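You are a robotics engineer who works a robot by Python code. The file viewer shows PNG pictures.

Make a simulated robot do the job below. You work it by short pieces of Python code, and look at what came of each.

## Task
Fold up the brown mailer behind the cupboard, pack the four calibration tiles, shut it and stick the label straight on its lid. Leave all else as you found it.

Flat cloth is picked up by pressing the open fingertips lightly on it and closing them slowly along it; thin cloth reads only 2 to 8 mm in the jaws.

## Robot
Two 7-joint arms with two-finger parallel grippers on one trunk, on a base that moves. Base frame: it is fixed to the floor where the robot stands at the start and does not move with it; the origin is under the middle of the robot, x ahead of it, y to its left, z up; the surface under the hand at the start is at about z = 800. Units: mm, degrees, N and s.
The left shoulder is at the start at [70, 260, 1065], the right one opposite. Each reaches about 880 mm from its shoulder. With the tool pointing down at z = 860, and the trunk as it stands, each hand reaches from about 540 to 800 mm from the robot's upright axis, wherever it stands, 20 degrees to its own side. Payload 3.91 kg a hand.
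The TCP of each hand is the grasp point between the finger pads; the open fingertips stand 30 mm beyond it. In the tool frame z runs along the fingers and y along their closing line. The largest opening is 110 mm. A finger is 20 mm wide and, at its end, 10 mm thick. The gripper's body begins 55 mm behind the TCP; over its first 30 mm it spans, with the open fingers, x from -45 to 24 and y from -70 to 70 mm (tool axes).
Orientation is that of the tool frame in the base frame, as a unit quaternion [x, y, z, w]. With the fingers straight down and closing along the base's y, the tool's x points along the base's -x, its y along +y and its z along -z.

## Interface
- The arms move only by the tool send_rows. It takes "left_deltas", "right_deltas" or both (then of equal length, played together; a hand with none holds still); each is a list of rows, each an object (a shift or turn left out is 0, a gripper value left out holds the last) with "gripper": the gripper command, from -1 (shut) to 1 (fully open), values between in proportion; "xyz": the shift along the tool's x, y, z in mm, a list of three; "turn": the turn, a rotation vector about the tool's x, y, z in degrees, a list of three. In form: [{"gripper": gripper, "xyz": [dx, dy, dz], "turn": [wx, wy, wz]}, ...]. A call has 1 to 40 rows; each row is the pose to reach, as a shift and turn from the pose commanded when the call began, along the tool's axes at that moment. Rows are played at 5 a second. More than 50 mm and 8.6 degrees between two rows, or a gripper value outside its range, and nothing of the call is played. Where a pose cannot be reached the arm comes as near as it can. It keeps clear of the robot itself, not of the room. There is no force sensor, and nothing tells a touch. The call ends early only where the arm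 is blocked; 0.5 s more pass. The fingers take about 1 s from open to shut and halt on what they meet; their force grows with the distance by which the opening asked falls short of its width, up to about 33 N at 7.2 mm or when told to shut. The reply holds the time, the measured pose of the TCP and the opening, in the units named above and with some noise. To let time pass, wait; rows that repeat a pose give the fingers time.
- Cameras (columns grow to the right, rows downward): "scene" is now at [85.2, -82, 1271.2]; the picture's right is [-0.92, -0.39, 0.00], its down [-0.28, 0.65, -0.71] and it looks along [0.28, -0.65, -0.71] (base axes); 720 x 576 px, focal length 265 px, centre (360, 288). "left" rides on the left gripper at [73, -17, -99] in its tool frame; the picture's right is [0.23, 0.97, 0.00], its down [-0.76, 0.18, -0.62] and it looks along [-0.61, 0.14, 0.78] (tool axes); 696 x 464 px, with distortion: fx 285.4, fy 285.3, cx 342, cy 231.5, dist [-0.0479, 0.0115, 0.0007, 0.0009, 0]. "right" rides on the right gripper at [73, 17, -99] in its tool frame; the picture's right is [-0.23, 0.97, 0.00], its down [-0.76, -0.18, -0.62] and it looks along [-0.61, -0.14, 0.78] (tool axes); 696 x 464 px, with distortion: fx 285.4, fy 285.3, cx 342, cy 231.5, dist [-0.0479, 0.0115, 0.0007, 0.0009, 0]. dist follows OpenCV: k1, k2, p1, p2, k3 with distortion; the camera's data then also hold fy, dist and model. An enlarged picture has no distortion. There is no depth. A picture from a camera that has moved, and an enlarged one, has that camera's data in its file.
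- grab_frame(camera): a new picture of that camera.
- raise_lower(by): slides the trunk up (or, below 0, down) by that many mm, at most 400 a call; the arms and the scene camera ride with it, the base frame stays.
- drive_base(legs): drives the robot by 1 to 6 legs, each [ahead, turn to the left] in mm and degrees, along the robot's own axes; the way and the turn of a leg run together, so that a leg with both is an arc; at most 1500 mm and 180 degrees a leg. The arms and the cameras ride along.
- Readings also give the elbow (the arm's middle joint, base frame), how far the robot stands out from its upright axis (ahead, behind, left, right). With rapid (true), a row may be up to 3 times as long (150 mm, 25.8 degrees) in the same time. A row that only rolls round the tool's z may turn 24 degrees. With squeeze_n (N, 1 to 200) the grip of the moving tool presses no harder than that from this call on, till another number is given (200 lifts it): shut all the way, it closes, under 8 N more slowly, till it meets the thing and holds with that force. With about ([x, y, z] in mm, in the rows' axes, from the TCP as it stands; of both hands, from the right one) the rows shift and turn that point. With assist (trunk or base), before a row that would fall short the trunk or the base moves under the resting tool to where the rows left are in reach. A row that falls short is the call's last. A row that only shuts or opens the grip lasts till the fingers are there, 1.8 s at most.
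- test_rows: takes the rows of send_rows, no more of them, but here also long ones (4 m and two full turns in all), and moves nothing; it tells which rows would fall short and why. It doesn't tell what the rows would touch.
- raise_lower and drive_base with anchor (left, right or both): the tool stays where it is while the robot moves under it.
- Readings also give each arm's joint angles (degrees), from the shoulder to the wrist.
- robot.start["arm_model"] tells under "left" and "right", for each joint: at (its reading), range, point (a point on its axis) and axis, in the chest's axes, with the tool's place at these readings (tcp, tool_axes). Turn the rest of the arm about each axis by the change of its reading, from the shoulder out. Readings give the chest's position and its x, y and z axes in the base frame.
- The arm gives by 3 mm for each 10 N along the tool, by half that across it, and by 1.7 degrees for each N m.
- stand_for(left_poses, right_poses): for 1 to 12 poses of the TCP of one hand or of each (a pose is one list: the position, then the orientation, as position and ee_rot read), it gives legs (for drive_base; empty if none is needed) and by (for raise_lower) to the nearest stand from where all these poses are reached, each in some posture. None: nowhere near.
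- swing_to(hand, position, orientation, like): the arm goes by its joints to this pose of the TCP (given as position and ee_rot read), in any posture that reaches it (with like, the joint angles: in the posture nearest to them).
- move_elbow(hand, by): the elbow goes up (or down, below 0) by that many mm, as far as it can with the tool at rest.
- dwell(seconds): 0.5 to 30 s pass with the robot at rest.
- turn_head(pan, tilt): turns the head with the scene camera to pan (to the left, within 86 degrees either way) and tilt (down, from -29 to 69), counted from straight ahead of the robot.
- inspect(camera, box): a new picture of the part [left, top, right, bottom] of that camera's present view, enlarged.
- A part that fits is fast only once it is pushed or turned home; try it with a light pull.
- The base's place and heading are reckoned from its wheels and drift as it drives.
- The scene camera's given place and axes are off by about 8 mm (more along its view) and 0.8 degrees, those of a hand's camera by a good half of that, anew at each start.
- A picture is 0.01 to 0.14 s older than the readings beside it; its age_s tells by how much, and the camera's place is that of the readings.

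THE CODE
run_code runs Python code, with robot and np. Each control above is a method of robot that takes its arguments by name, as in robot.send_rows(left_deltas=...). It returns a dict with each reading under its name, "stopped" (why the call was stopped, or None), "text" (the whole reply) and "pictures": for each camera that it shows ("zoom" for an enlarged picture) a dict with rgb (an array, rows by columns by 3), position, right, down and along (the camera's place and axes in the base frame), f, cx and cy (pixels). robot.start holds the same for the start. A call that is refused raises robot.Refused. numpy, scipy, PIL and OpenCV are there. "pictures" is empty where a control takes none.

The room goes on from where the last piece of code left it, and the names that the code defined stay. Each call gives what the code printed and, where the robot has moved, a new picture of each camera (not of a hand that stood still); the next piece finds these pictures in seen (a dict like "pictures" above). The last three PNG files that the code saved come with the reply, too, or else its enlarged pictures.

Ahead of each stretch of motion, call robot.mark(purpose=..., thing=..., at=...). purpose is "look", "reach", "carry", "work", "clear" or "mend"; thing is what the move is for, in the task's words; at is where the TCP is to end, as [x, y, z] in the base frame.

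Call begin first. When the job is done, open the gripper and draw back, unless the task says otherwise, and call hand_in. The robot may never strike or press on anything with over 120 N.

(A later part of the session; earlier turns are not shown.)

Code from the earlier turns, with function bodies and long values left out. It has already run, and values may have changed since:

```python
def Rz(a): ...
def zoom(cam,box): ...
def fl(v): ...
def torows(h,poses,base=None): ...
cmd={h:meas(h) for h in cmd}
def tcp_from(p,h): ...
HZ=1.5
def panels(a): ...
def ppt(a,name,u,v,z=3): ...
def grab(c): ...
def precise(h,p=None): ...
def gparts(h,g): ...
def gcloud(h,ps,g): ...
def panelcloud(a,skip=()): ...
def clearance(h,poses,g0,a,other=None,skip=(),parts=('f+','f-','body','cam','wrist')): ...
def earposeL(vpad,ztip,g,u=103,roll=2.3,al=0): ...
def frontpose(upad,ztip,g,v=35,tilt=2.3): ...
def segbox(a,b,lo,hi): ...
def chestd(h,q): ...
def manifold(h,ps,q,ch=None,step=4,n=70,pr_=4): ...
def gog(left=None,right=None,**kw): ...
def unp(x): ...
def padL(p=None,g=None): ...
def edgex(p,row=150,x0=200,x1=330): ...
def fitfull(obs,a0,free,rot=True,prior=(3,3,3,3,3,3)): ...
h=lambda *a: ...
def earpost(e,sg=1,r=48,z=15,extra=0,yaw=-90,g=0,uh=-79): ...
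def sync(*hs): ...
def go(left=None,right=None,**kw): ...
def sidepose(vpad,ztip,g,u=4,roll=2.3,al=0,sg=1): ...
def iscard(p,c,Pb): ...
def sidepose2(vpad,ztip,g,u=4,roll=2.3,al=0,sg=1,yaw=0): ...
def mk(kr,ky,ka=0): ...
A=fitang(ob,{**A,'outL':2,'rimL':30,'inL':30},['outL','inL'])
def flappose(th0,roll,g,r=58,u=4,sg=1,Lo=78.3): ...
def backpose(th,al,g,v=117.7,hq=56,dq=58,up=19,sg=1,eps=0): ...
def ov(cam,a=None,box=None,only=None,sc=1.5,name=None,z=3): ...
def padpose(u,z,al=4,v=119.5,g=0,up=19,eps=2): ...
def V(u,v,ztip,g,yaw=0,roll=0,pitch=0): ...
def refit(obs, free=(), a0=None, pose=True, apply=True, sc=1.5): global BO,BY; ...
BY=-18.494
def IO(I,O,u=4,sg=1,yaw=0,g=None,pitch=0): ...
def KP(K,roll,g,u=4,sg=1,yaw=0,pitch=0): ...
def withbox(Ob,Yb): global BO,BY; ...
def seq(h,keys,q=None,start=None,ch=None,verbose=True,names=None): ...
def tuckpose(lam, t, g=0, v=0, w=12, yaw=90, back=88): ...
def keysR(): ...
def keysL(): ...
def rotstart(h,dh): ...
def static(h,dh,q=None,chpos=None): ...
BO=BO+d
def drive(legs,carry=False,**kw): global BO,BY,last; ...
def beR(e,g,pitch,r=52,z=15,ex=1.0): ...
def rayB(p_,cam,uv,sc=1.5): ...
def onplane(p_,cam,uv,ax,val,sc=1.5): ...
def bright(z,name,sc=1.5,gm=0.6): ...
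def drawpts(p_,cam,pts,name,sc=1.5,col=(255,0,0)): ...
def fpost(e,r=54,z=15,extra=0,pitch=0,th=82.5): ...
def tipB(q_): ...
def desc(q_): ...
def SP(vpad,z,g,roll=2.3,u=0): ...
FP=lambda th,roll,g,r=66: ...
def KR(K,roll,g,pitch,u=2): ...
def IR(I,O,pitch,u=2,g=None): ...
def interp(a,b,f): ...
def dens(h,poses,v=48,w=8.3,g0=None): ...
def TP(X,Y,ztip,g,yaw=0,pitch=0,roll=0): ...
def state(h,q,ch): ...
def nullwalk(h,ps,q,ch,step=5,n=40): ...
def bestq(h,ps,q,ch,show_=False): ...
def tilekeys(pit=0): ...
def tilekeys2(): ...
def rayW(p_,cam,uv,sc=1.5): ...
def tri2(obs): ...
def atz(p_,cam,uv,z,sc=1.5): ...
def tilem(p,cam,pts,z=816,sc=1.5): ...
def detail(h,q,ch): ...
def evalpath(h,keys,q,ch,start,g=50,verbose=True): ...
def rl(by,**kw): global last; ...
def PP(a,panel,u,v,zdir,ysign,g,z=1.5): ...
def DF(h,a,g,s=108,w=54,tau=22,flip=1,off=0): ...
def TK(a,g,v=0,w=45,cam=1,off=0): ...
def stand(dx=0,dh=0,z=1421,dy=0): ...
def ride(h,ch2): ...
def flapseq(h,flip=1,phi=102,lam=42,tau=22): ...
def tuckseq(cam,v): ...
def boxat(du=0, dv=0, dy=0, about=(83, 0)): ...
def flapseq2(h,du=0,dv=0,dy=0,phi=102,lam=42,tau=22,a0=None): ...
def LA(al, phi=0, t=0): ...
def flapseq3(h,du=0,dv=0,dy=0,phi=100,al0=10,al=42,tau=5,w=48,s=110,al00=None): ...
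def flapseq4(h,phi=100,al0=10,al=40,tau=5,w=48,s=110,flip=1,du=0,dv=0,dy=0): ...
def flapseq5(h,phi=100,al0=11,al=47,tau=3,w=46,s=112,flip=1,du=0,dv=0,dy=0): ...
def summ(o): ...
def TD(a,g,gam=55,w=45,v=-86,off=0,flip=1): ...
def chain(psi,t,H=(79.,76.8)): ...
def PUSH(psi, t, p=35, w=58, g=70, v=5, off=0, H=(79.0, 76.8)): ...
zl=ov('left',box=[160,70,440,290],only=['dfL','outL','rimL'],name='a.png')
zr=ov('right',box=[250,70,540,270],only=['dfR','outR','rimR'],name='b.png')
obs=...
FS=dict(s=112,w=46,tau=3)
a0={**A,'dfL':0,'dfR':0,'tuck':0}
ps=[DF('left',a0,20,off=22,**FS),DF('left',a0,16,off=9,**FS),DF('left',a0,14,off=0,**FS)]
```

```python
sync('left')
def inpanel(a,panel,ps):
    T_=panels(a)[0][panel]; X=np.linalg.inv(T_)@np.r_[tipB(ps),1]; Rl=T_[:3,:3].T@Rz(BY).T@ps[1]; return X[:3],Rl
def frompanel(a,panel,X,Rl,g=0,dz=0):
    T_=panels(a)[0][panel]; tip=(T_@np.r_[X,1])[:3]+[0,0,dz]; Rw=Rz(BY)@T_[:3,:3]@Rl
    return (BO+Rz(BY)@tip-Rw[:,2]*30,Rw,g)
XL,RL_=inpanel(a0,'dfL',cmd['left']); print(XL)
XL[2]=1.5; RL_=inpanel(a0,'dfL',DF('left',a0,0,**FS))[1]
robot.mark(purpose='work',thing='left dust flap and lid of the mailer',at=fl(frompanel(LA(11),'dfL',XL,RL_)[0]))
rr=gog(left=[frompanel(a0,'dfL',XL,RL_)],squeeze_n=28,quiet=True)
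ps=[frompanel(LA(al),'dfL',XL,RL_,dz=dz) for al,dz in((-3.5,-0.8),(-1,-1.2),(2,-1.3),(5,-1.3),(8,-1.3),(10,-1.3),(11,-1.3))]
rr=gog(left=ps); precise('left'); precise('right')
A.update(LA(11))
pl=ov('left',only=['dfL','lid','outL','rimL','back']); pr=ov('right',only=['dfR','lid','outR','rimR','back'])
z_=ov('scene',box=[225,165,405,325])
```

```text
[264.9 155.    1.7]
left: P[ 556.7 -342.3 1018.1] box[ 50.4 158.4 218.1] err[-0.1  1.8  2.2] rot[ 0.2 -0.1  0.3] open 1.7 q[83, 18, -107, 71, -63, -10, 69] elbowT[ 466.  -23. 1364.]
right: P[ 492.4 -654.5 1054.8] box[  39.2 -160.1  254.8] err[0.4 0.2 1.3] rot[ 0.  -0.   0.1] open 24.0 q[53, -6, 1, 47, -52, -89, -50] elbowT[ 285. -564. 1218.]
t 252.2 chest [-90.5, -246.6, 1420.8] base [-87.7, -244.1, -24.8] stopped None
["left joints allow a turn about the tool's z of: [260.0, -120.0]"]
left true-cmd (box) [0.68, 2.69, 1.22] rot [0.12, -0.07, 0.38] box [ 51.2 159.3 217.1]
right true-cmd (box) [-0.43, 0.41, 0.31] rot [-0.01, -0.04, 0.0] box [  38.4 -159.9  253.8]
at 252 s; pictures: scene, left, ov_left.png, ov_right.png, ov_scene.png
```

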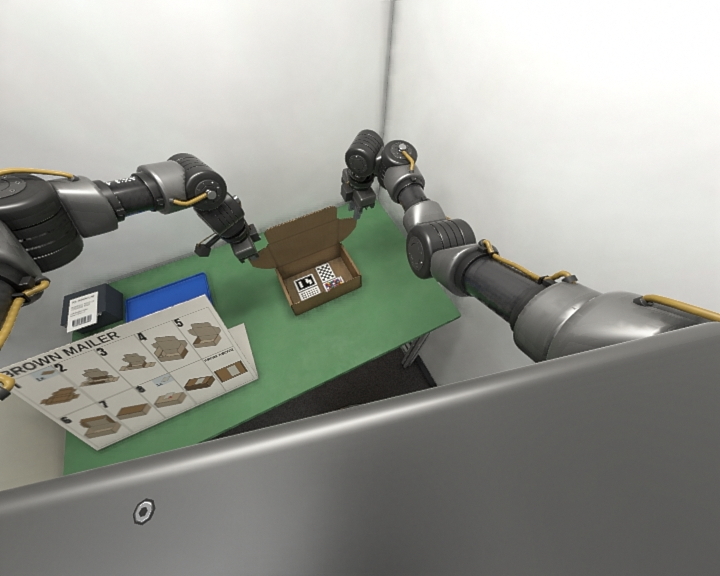

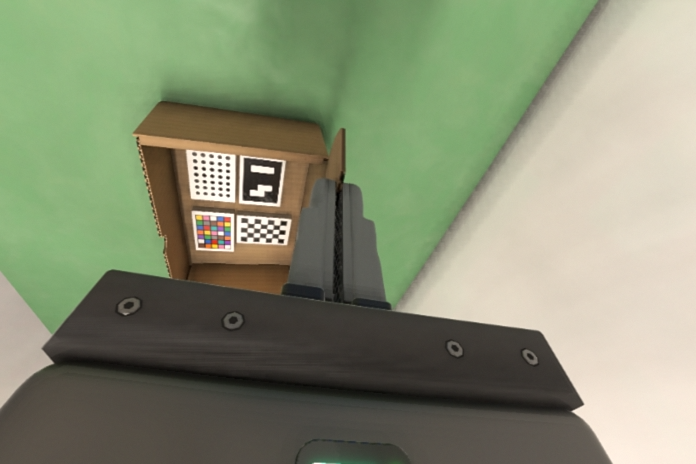

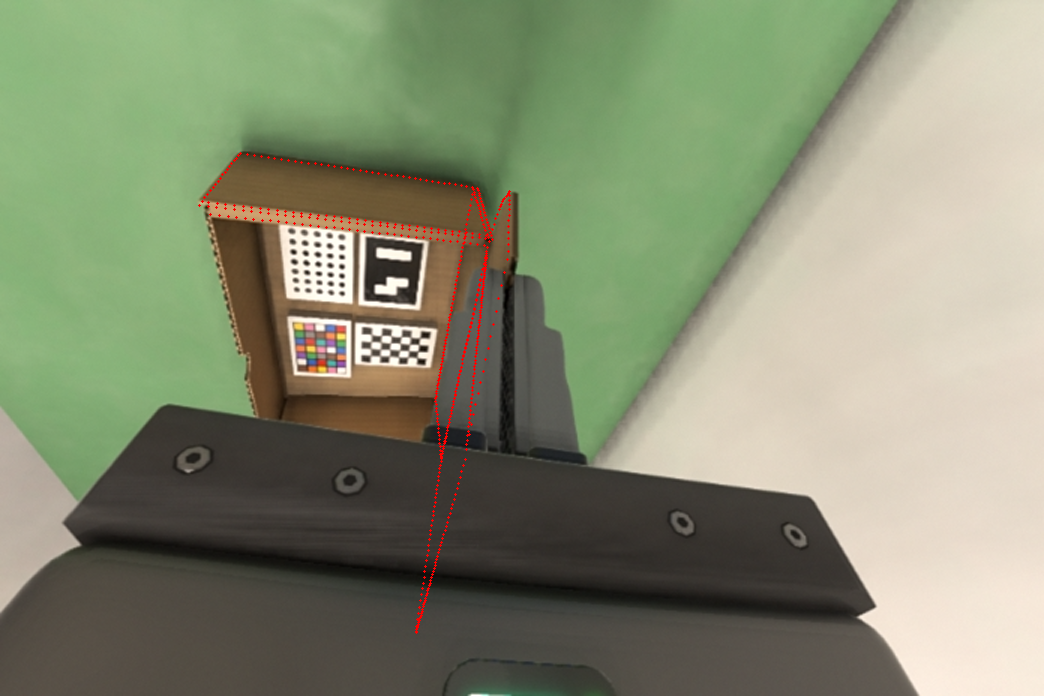

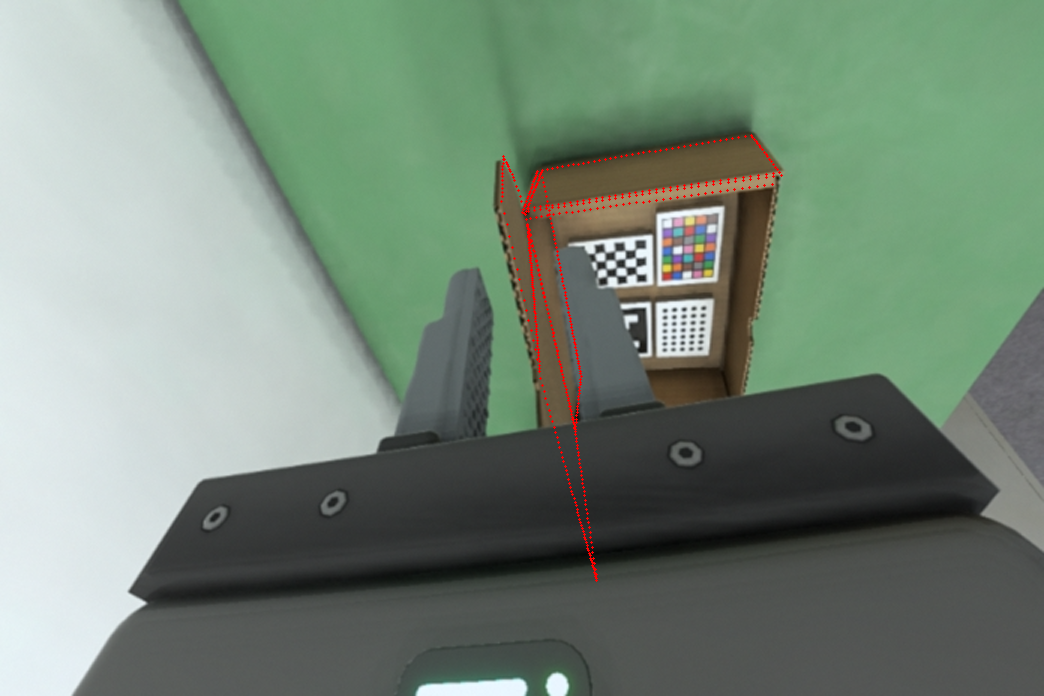

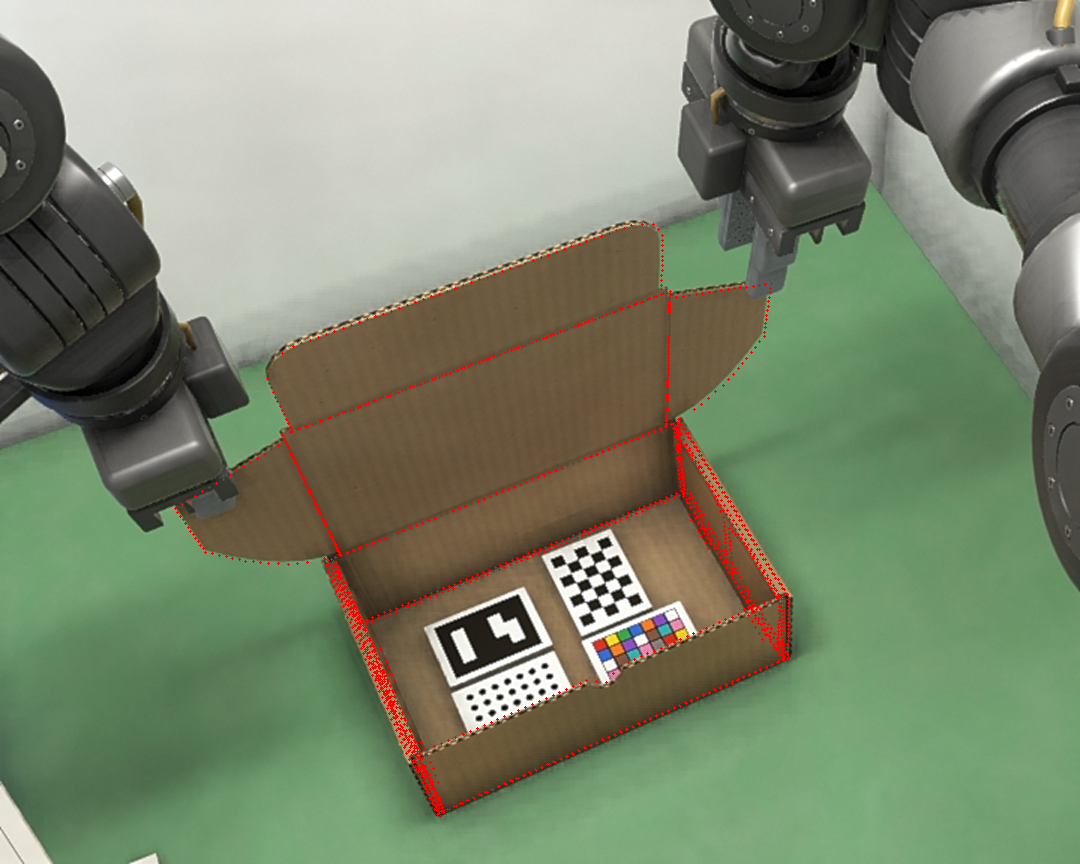

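```python
robot.mark(purpose='reach',thing='right dust flap of the mailer',at=fl(DF('right',LA(11),0,**FS)[0]))
a1=LA(11)
ps=[DF('right',a1,20,off=22,**FS),DF('right',a1,16,off=9,**FS),DF('right',a1,14,off=0,**FS)]
rr=gog(right=ps); precise('right'); precise('left')
zl=ov('left',box=[120,70,400,290],only=['dfL','outL','rimL'],name='a.png'); zr=ov('right',box=[280,70,570,270],only=['dfR','outR','rimR'],name='b.png')
```

```text
left: P[ 556.9 -342.3 1018.2] box[ 50.6 158.5 218.2] err[0.1 1.9 2.3] rot[0.3 0.  0.3] open 1.7 q[83, 18, -107, 71, -63, -10, 69] elbowT[ 466.  -23. 1364.]
right: P[ 505.2 -653.5 1015.8] box[  51.7 -157.   215.8] err[ 1.   1.1 -0.5] rot[0.4 0.1 0. ] open 14.1 q[55, -4, -7, 36, -42, -77, -55] elbowT[ 297. -578. 1231.]
t 253.6 chest [-90.3, -246.6, 1420.8] base [-87.6, -244.1, -24.8] stopped None
["right joints allow a turn about the tool's z of: [330.0, -140.0]"]
right true-cmd (box) [1.24, 0.43, -0.58] rot [0.26, 0.22, 0.13] box [  52.  -157.6  215.8]
left true-cmd (box) [0.87, 2.86, 1.23] rot [0.08, 0.02, 0.35] box [ 51.4 159.5 217.1]
at 254 s; pictures: scene, right, a.png, b.png
```

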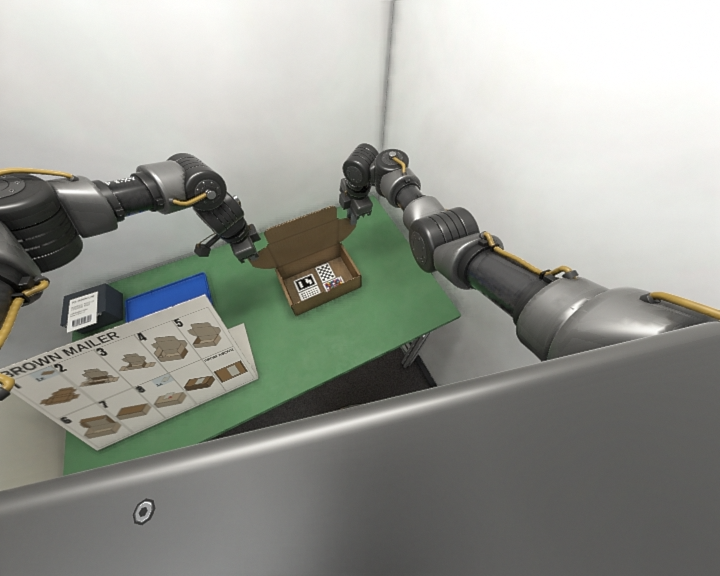

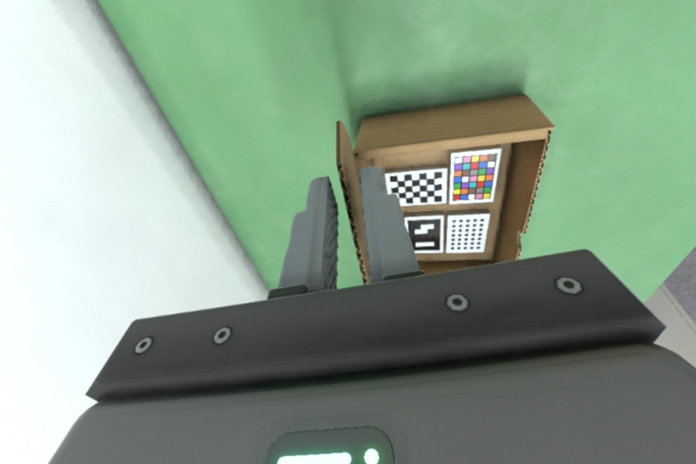

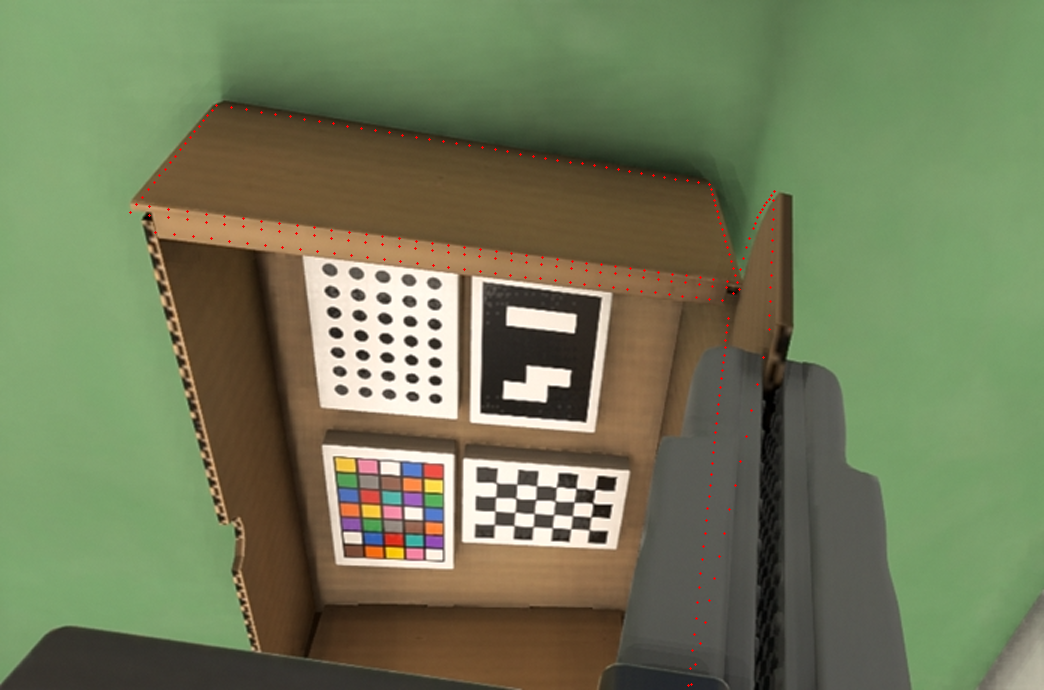

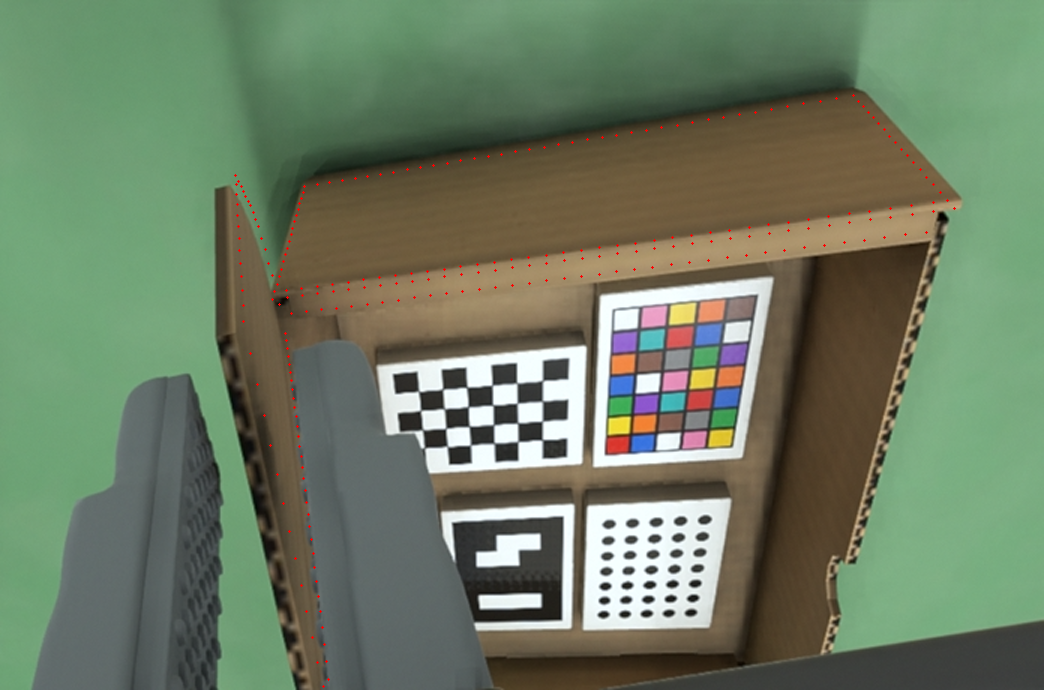

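```python
BO=BO+Rz(BY)@np.array([0.5,0.9,0])
trL=tcp_from(grab('left'),'left'); trR=tcp_from(grab('right'),'right')
OFF={'left':trL[0]-cmd['left'][0]-[0,0,1.0],'right':trR[0]-cmd['right'][0]}
XL=inpanel(a1,'dfL',trL)[0]; XR=inpanel(a1,'dfR',trR)[0]; print(XL,XR,OFF)
XL[2]=XR[2]=1.5
RR_=inpanel(a1,'dfR',DF('right',a1,0,**FS))[1]
def FL(hh,a,g=0,dz=-1.2):
    p=frompanel(a,'dfL' if hh=='left' else 'dfR',XL if hh=='left' else XR,RL_ if hh=='left' else RR_,g,dz)
    return (p[0]-OFF[hh],p[1],g)
BO0,BY0=BO.copy(),BY
def foldrows(phis):
    L_,R2=[],[]
    for p in phis:
        with withbox(BO0,BY0):
            with withbox(*boxat(0,0,-5*p/100)):
                L_.append(FL('left',LA(11,p))); R2.append(FL('right',LA(11,p)))
    return L_,R2
L_,R2=foldrows(np.r_[4,np.linspace(10,100,14)])
print(robot.test_rows(left_deltas=torows('left',L_),right_deltas=torows('right',R2))['text'])
robot.mark(purpose='work',thing='both dust flaps of the mailer',at=fl(R2[-1][0]))
rr=gog(right=[FL('right',a1,dz=0)],squeeze_n=28,quiet=True)
rr=gog(left=L_[:8],right=R2[:8]); precise('left'); precise('right')
ph=np.r_[4,np.linspace(10,100,14)][7]; print(ph)
with withbox(BO0,BY0): bo_,by_=boxat(0,0,-5*ph/100)
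BO,BY=bo_,by_; A.update(LA(11,ph))
pl=ov('left',only=['dfL','lid','outL','rimL','back']); pr=ov('right',only=['dfR','lid','outR','rimR','back'])
z_=ov('scene',box=[225,165,405,325])
```

```text
[264.7 157.1   1.2] [ 263.3 -156.8    1. ] {'left': array([1.3, 2.7, 0.2]), 'right': array([ 1.3,  0.2, -0.6])}
every row is in reach
left: P[ 522.5 -352.2 1010.7] box[ 17.9 142.1 210.7] err[-1.2  1.5  2.3] rot[ 0.2  0.3 -0. ] open 1.7 q[76, 18, -95, 76, -71, -22, 119] elbowT[ 457.  -18. 1327.]
right: P[ 463.3 -625.7 1008.7] box[   5.2 -137.5  208.7] err[-1.3 -0.   0.8] rot[ 0.3 -0.   0. ] open 1.8 q[39, -8, -4, 65, -26, -91, -17] elbowT[ 232. -532. 1147.]
t 256.7 chest [-91.2, -246.4, 1421.4] base [-87.6, -244.1, -24.8] stopped None
["left joints allow a turn about the tool's z of: [310.0, -60.0]", "right joints allow a turn about the tool's z of: [180.0, -280.0]"]
left true-cmd (box) [-2.35, 0.18, 2.36] rot [0.07, 0.23, 0.01] box [ 16.8 140.7 210.8]
right true-cmd (box) [-1.05, -0.2, 0.65] rot [0.18, -0.09, 0.01] box [   5.5 -137.7  208.5]
51.53846153846154
at 257 s; pictures: scene, right, left, ov_left.png, ov_right.png, ov_scene.png
```

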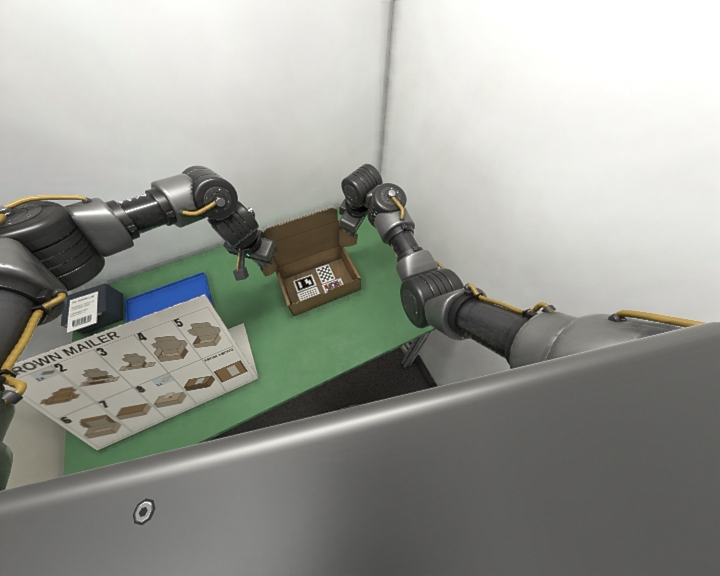

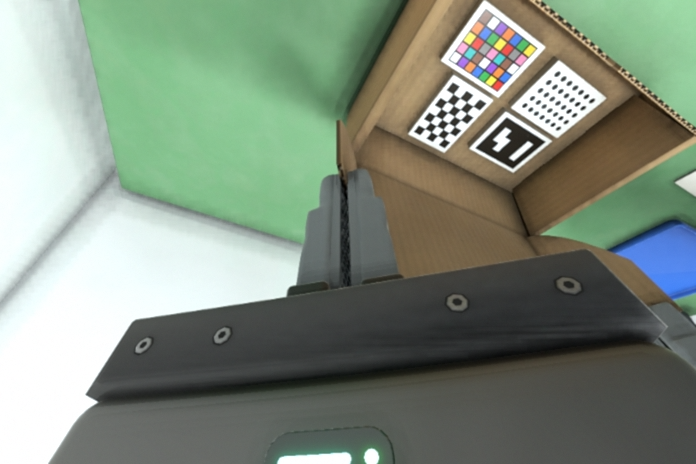

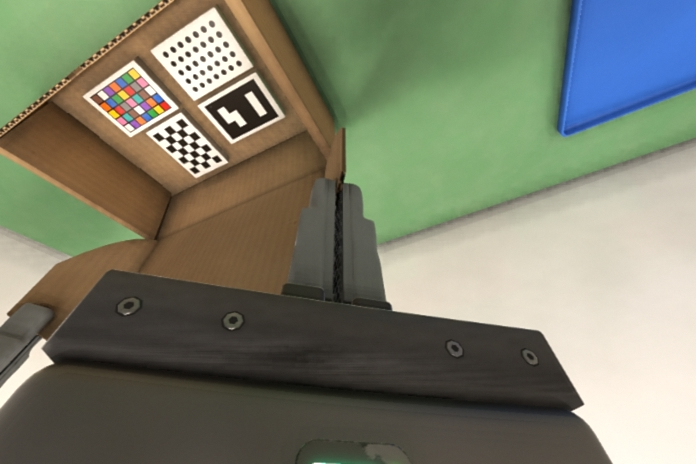

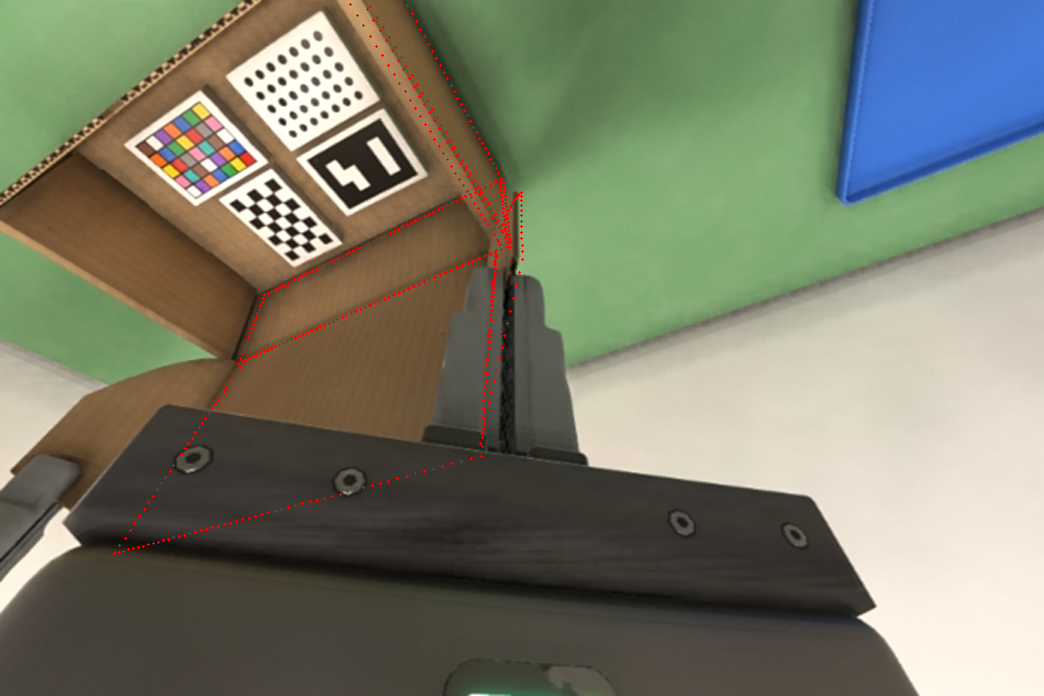

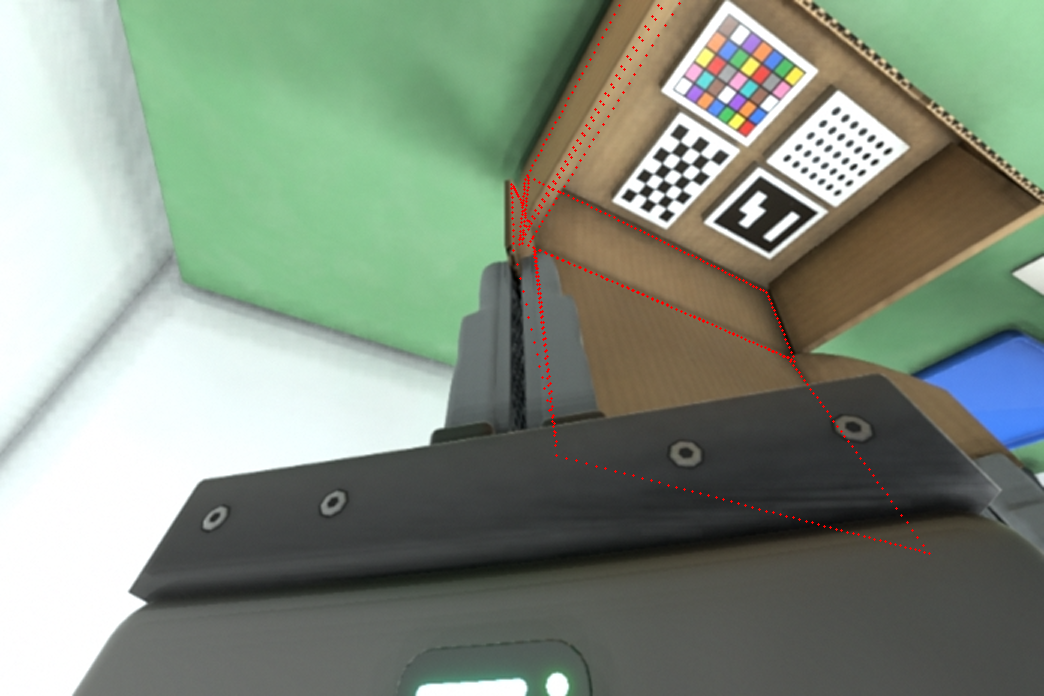

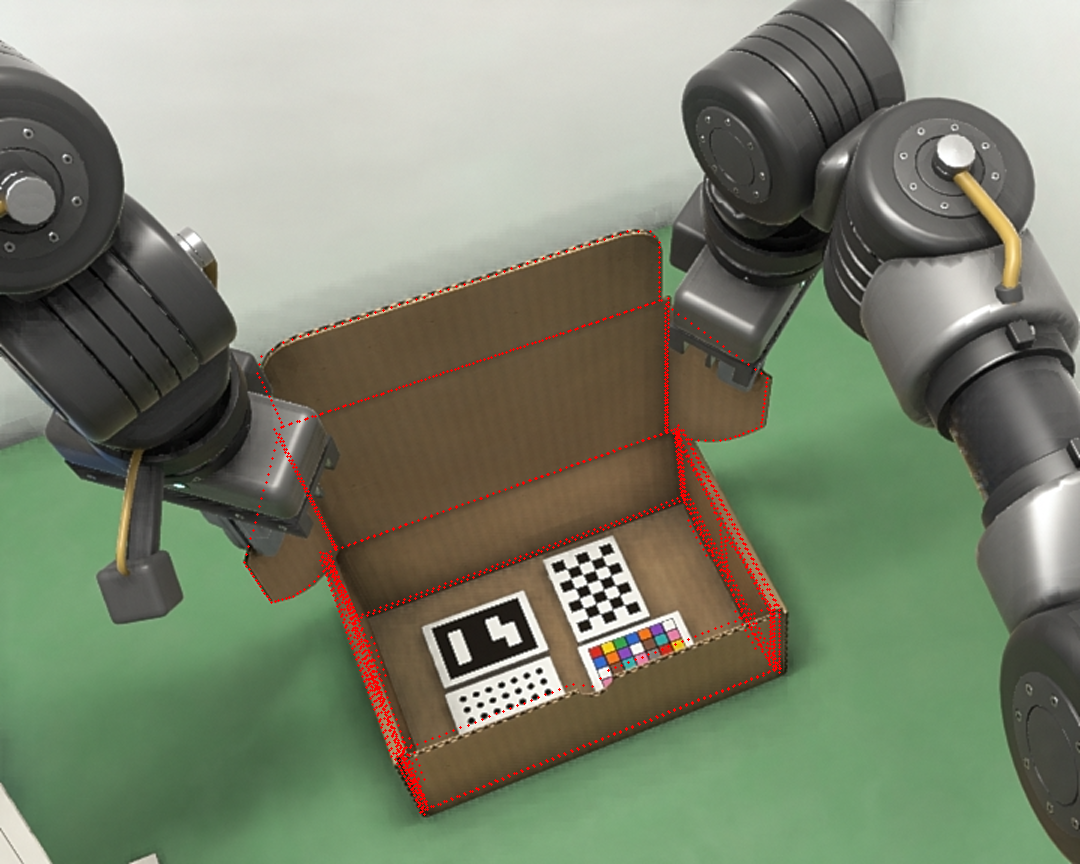

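```python
OFF['left']=Rz(BY)@np.array([0.0,0.8,0.8])
L_,R2=foldrows(np.linspace(10,100,14)[7:])
rr=gog(left=L_,right=R2); precise('left'); precise('right'); print(static('left',0),static('right',0))
with withbox(BO0,BY0): bo_,by_=boxat(-3,0,-5)
BO,BY=bo_,by_; A.update(LA(11,100))
pl=ov('left',only=['dfL','lid','outL','rimL','back']); pr=ov('right',only=['dfR','lid','outR','rimR','back'])
z_=ov('scene',box=[225,175,405,335])
```

```text
left: P[ 511.2 -385.6 1008.4] box[  7.6 104.  208.4] err[-0.9 -0.6  2.4] rot[-0.2  0.2 -0.3] open 1.7 q[71, 13, -87, 70, -77, -30, 163] elbowT[ 447.  -51. 1303.]
right: P[ 459.6 -581.1 1005.4] box[ -1.5 -98.  205.4] err[-0.6  1.2 -0.6] rot[ 0.1 -0.3  0.3] open 1.8 q[35, -9, -18, 71, 1, -92, 20] elbowT[ 214. -516. 1130.]
t 258.7 chest [-90.1, -246.5, 1422.9] base [-87.6, -244.1, -24.8] stopped None
["left joints allow a turn about the tool's z of: [360.0, -10.0]", "right joints allow a turn about the tool's z of: [120.0, -340.0]"]
left true-cmd (box) [-1.44, -0.0, 2.79] rot [-0.18, 0.02, -0.26] box [  7.  104.6 208.8]
right true-cmd (box) [-1.39, 0.09, -0.09] rot [-0.01, -0.33, 0.28] box [ -2.3 -99.2 205.9]
[416. 275. 360. 112. 256.] [169. 289. 799. 304. 251.]
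at 259 s; pictures: scene, right, left, ov_left.png, ov_right.png, ov_scene.png
```

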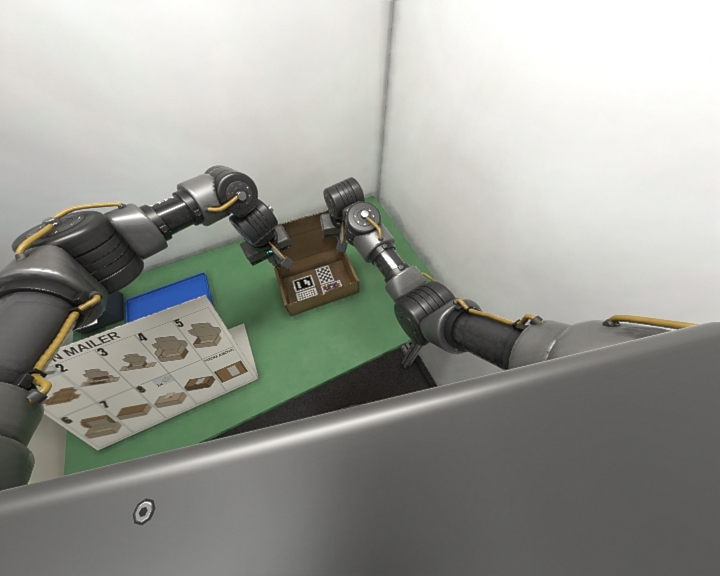

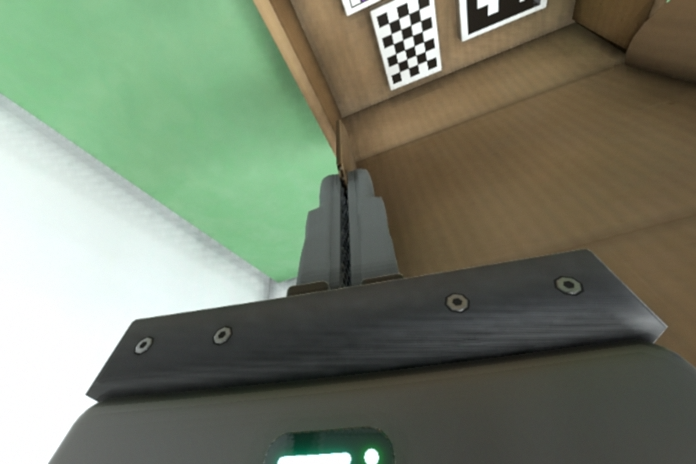

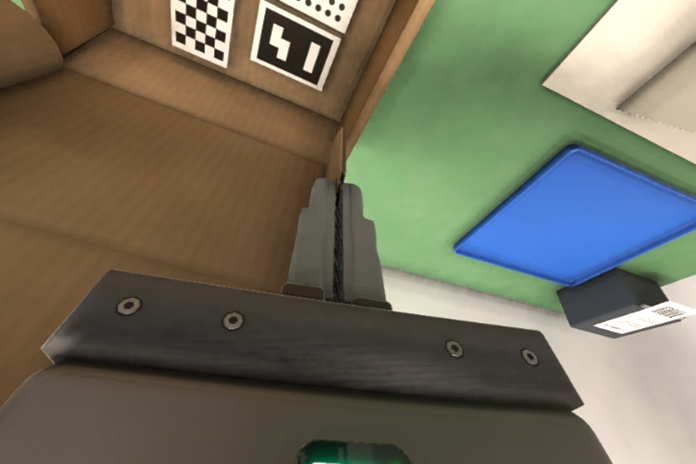

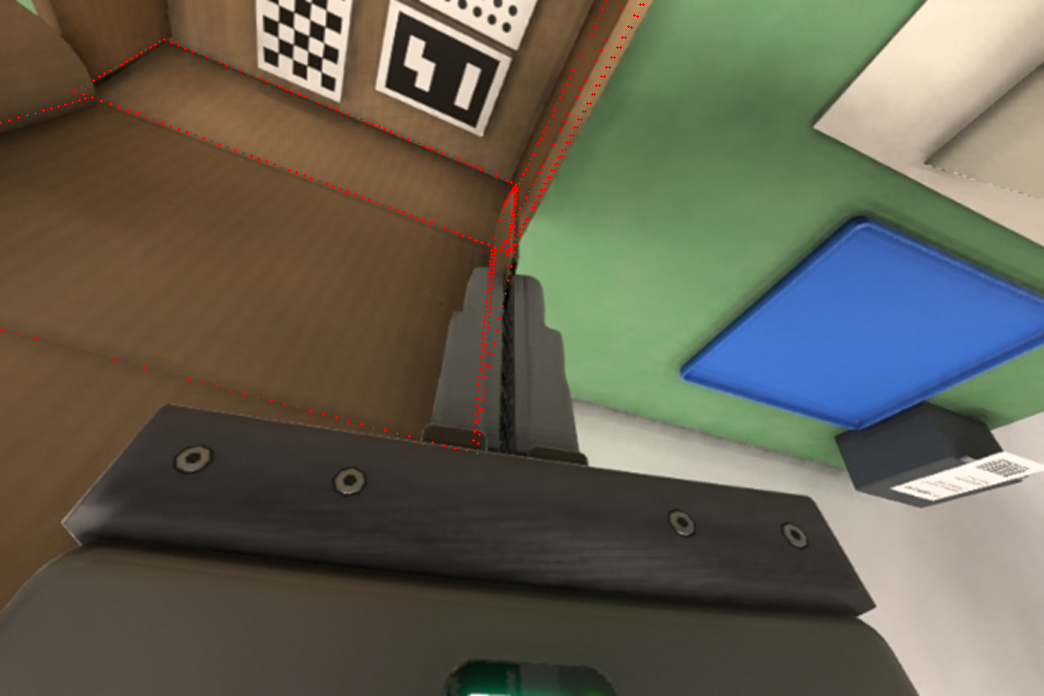

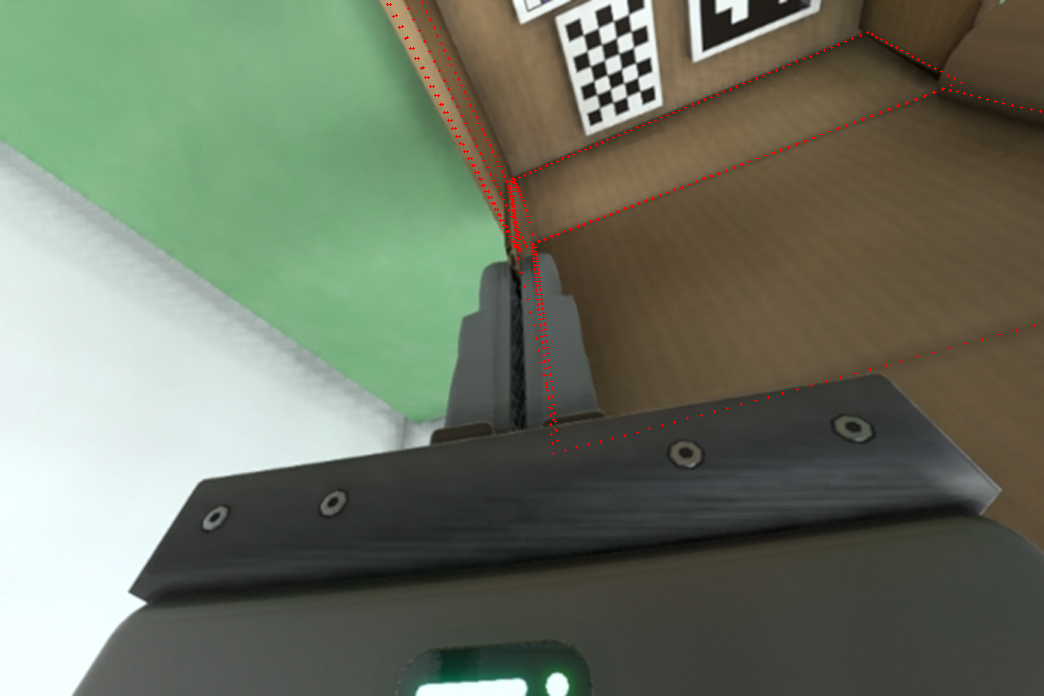

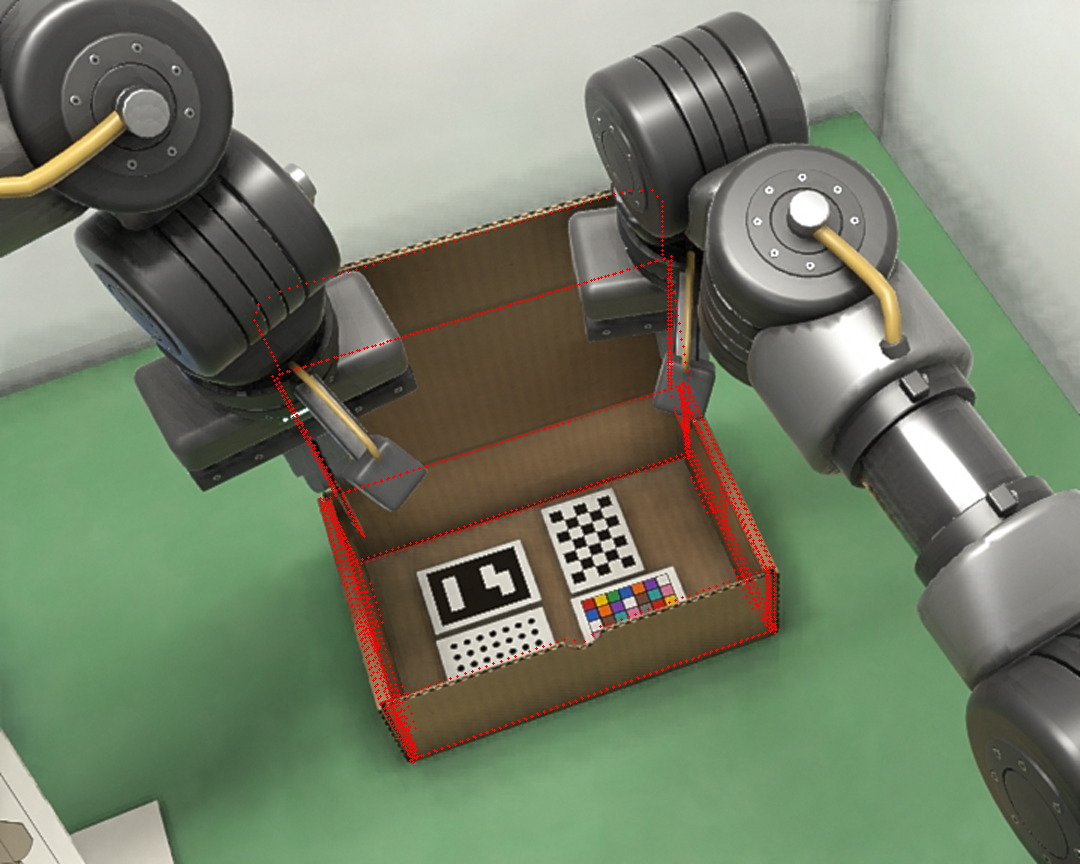

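```python
OFF['left']=Rz(BY)@np.array([-2.5,0.5,1.8]); OFF['right']=Rz(BY)@np.array([-1.5,0.1,-0.1])
with withbox(*boxat(1.5,0,0)):
    als=[14,19,24,29,34,39,44,48,51]; phs=[100,100,99,98,97,96,95,94,93]
    L_=[FL('left',LA(al,p)) for al,p in zip(als,phs)]; R2=[FL('right',LA(al,p)) for al,p in zip(als,phs)]
print(desc(L_[0]),desc((cmd['left'][0],cmd['left'][1],0)),desc(R2[0]),desc((cmd['right'][0],cmd['right'][1],0)),sep='\n')
seq('left',L_); seq('right',R2)
print(robot.test_rows(left_deltas=torows('left',L_),right_deltas=torows('right',R2))['text'])
```

```text
tipc [ 10.  101.9 172.3] z [ 0.3  0.  -1. ] y [-0.2  1.  -0. ] g 0 f+ [ 10.  101.9 172.3] f- [ 10.  101.9 172.3]
tipc [ 14.3 101.9 176.9] z [ 0.2  0.  -1. ] y [-0.2  1.  -0. ] g 0 f+ [ 14.3 101.9 176.9] f- [ 14.3 101.9 176.9]
tipc [   9.6 -102.6  172.8] z [ 0.3 -0.  -1. ] y [0.2 1.  0. ] g 0 f+ [   9.6 -102.6  172.8] f- [   9.6 -102.6  172.8]
tipc [  13.6 -102.7  176.9] z [ 0.2 -0.  -1. ] y [0.2 1.  0. ] g 0 f+ [  13.6 -102.7  176.9] f- [  13.6 -102.7  176.9]
l 0 [70, 13, -88, 73, -75, -34, 165] e 0.0 wall 416 back 280 cup 356 board 106 table 244 trunk 108
l 1 [69, 15, -89, 79, -74, -40, 169] e 0.0 wall 417 back 298 cup 348 board 97 table 228 trunk 109
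l 2 [67, 15, -92, 84, -72, -47, 171] e 0.0 wall 418 back 316 cup 342 board 90 table 210 trunk 109
l 3 [65, 16, -93, 87, -69, -55, 172] e 0.0 wall 420 back 333 cup 337 board 86 table 191 trunk 107
l 4 [63, 16, -96, 89, -65, -62, 171] e 0.0 wall 422 back 350 cup 335 board 83 table 170 trunk 105
l 5 [62, 16, -101, 90, -59, -68, 170] e 0.0 wall 423 back 365 cup 335 board 81 table 149 trunk 103
l 6 [63, 15, -108, 91, -51, -73, 168] e 0.0 wall 425 back 376 cup 338 board 79 table 126 trunk 101
l 7 [63, 13, -115, 90, -46, -76, 169] e 0.0 wall 426 back 376 cup 347 board 78 table 108 trunk 98
l 8 [64, 11, -120, 89, -42, -79, 170] e 0.0 wall 427 back 377 cup 358 board 77 table 93 trunk 94
r 0 [33, -8, -20, 73, 1, -90, 20] e 0.0 wall 166 back 291 cup 798 board 301 table 243 trunk 23
r 1 [28, -6, -22, 79, 2, -86, 22] e 0.0 wall 158 back 305 cup 797 board 297 table 229 trunk 23
r 2 [25, -4, -25, 83, 2, -81, 22] e 0.0 wall 148 back 323 cup 796 board 294 table 211 trunk 26
r 3 [22, -1, -28, 87, 4, -76, 23] e 0.0 wall 135 back 341 cup 796 board 293 table 191 trunk 32
r 4 [19, 3, -33, 89, 6, -69, 25] e 0.0 wall 120 back 357 cup 796 board 292 table 171 trunk 39
r 5 [17, 6, -37, 90, 11, -63, 25] e 0.0 wall 104 back 372 cup 796 board 292 table 149 trunk 48
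r 6 [16, 8, -42, 89, 16, -55, 25] e 0.0 wall 93 back 386 cup 796 board 292 table 127 trunk 55
r 7 [15, 9, -44, 88, 19, -49, 24] e 0.0 wall 88 back 397 cup 796 board 292 table 109 trunk 60
r 8 [14, 10, -46, 87, 22, -44, 23] e 0.0 wall 86 back 405 cup 796 board 292 table 95 trunk 63
every row is in reach
at 259 s; pictures: scene
```

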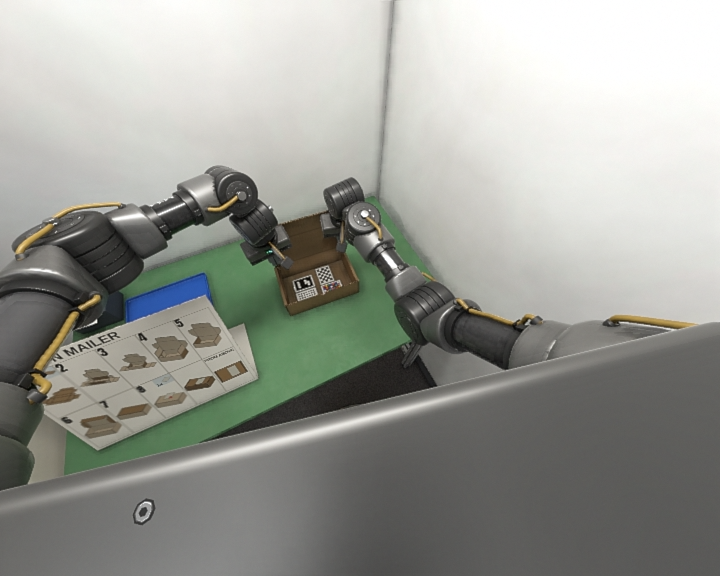

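```python
robot.mark(purpose='work',thing='lid of the mailer, dust flaps into the box',at=fl(R2[-1][0]))
BO1,BY1=BO.copy(),BY
L_,R2,bx=[],[],[]
for al,p in zip(als,phs):
    with withbox(BO1,BY1): b_=boxat(0.5,0,-2.5*min(1,(al-11)/18),about=(20,0))
    with withbox(*b_): L_.append(FL('left',LA(al,p))); R2.append(FL('right',LA(al,p)))
    bx.append(b_)
rr=gog(left=L_[:4],right=R2[:4]); precise('left'); precise('right'); print(static('left',0),static('right',0))
BO,BY=bx[3]; A.update(LA(29,98))
zl=grab('left'); zr=grab('right')
z1=zoom('left',[0,0,200,150]); bright(z1,'a.png',1.4,0.6); z2=zoom('right',[520,0,696,140]); bright(z2,'b.png',1.4,0.6)
z_=ov('scene',box=[225,175,405,335])
```

```text
left: P[ 480.5 -371.7  979.7] box[-27.  106.6 179.7] err[-1.5  1.1  4. ] rot[-0.4 -0.5 -0.3] open 1.7 q[64, 18, -92, 88, -67, -55, 166] elbowT[ 431.  -19. 1259.]
right: P[ 420.5 -569.4  977.1] box[-35.1 -99.8 177.1] err[-0.5  1.7  0.7] rot[-0.1 -0.3  0.1] open 1.8 q[22, 1, -33, 88, 7, -76, 27] elbowT[ 133. -557. 1081.]
t 259.9 chest [-91.9, -245.6, 1422.3] base [-87.6, -244.1, -24.8] stopped None
["left joints allow a turn about the tool's z of: [360.0, -190.0]", "right joints allow a turn about the tool's z of: [60.0, -350.0]"]
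left true-cmd (box) [-0.79, -0.07, 2.32] rot [-0.28, -0.56, -0.09] box [-26.3 105.4 178. ]
right true-cmd (box) [-0.05, 0.45, 0.02] rot [-0.16, -0.44, 0.06] box [ -34.7 -101.1  176.5]
[426. 344. 325.  83. 193.] [127. 356. 791. 288. 190.]
at 260 s; pictures: scene, right, left, a.png, b.png, ov_scene.png
```

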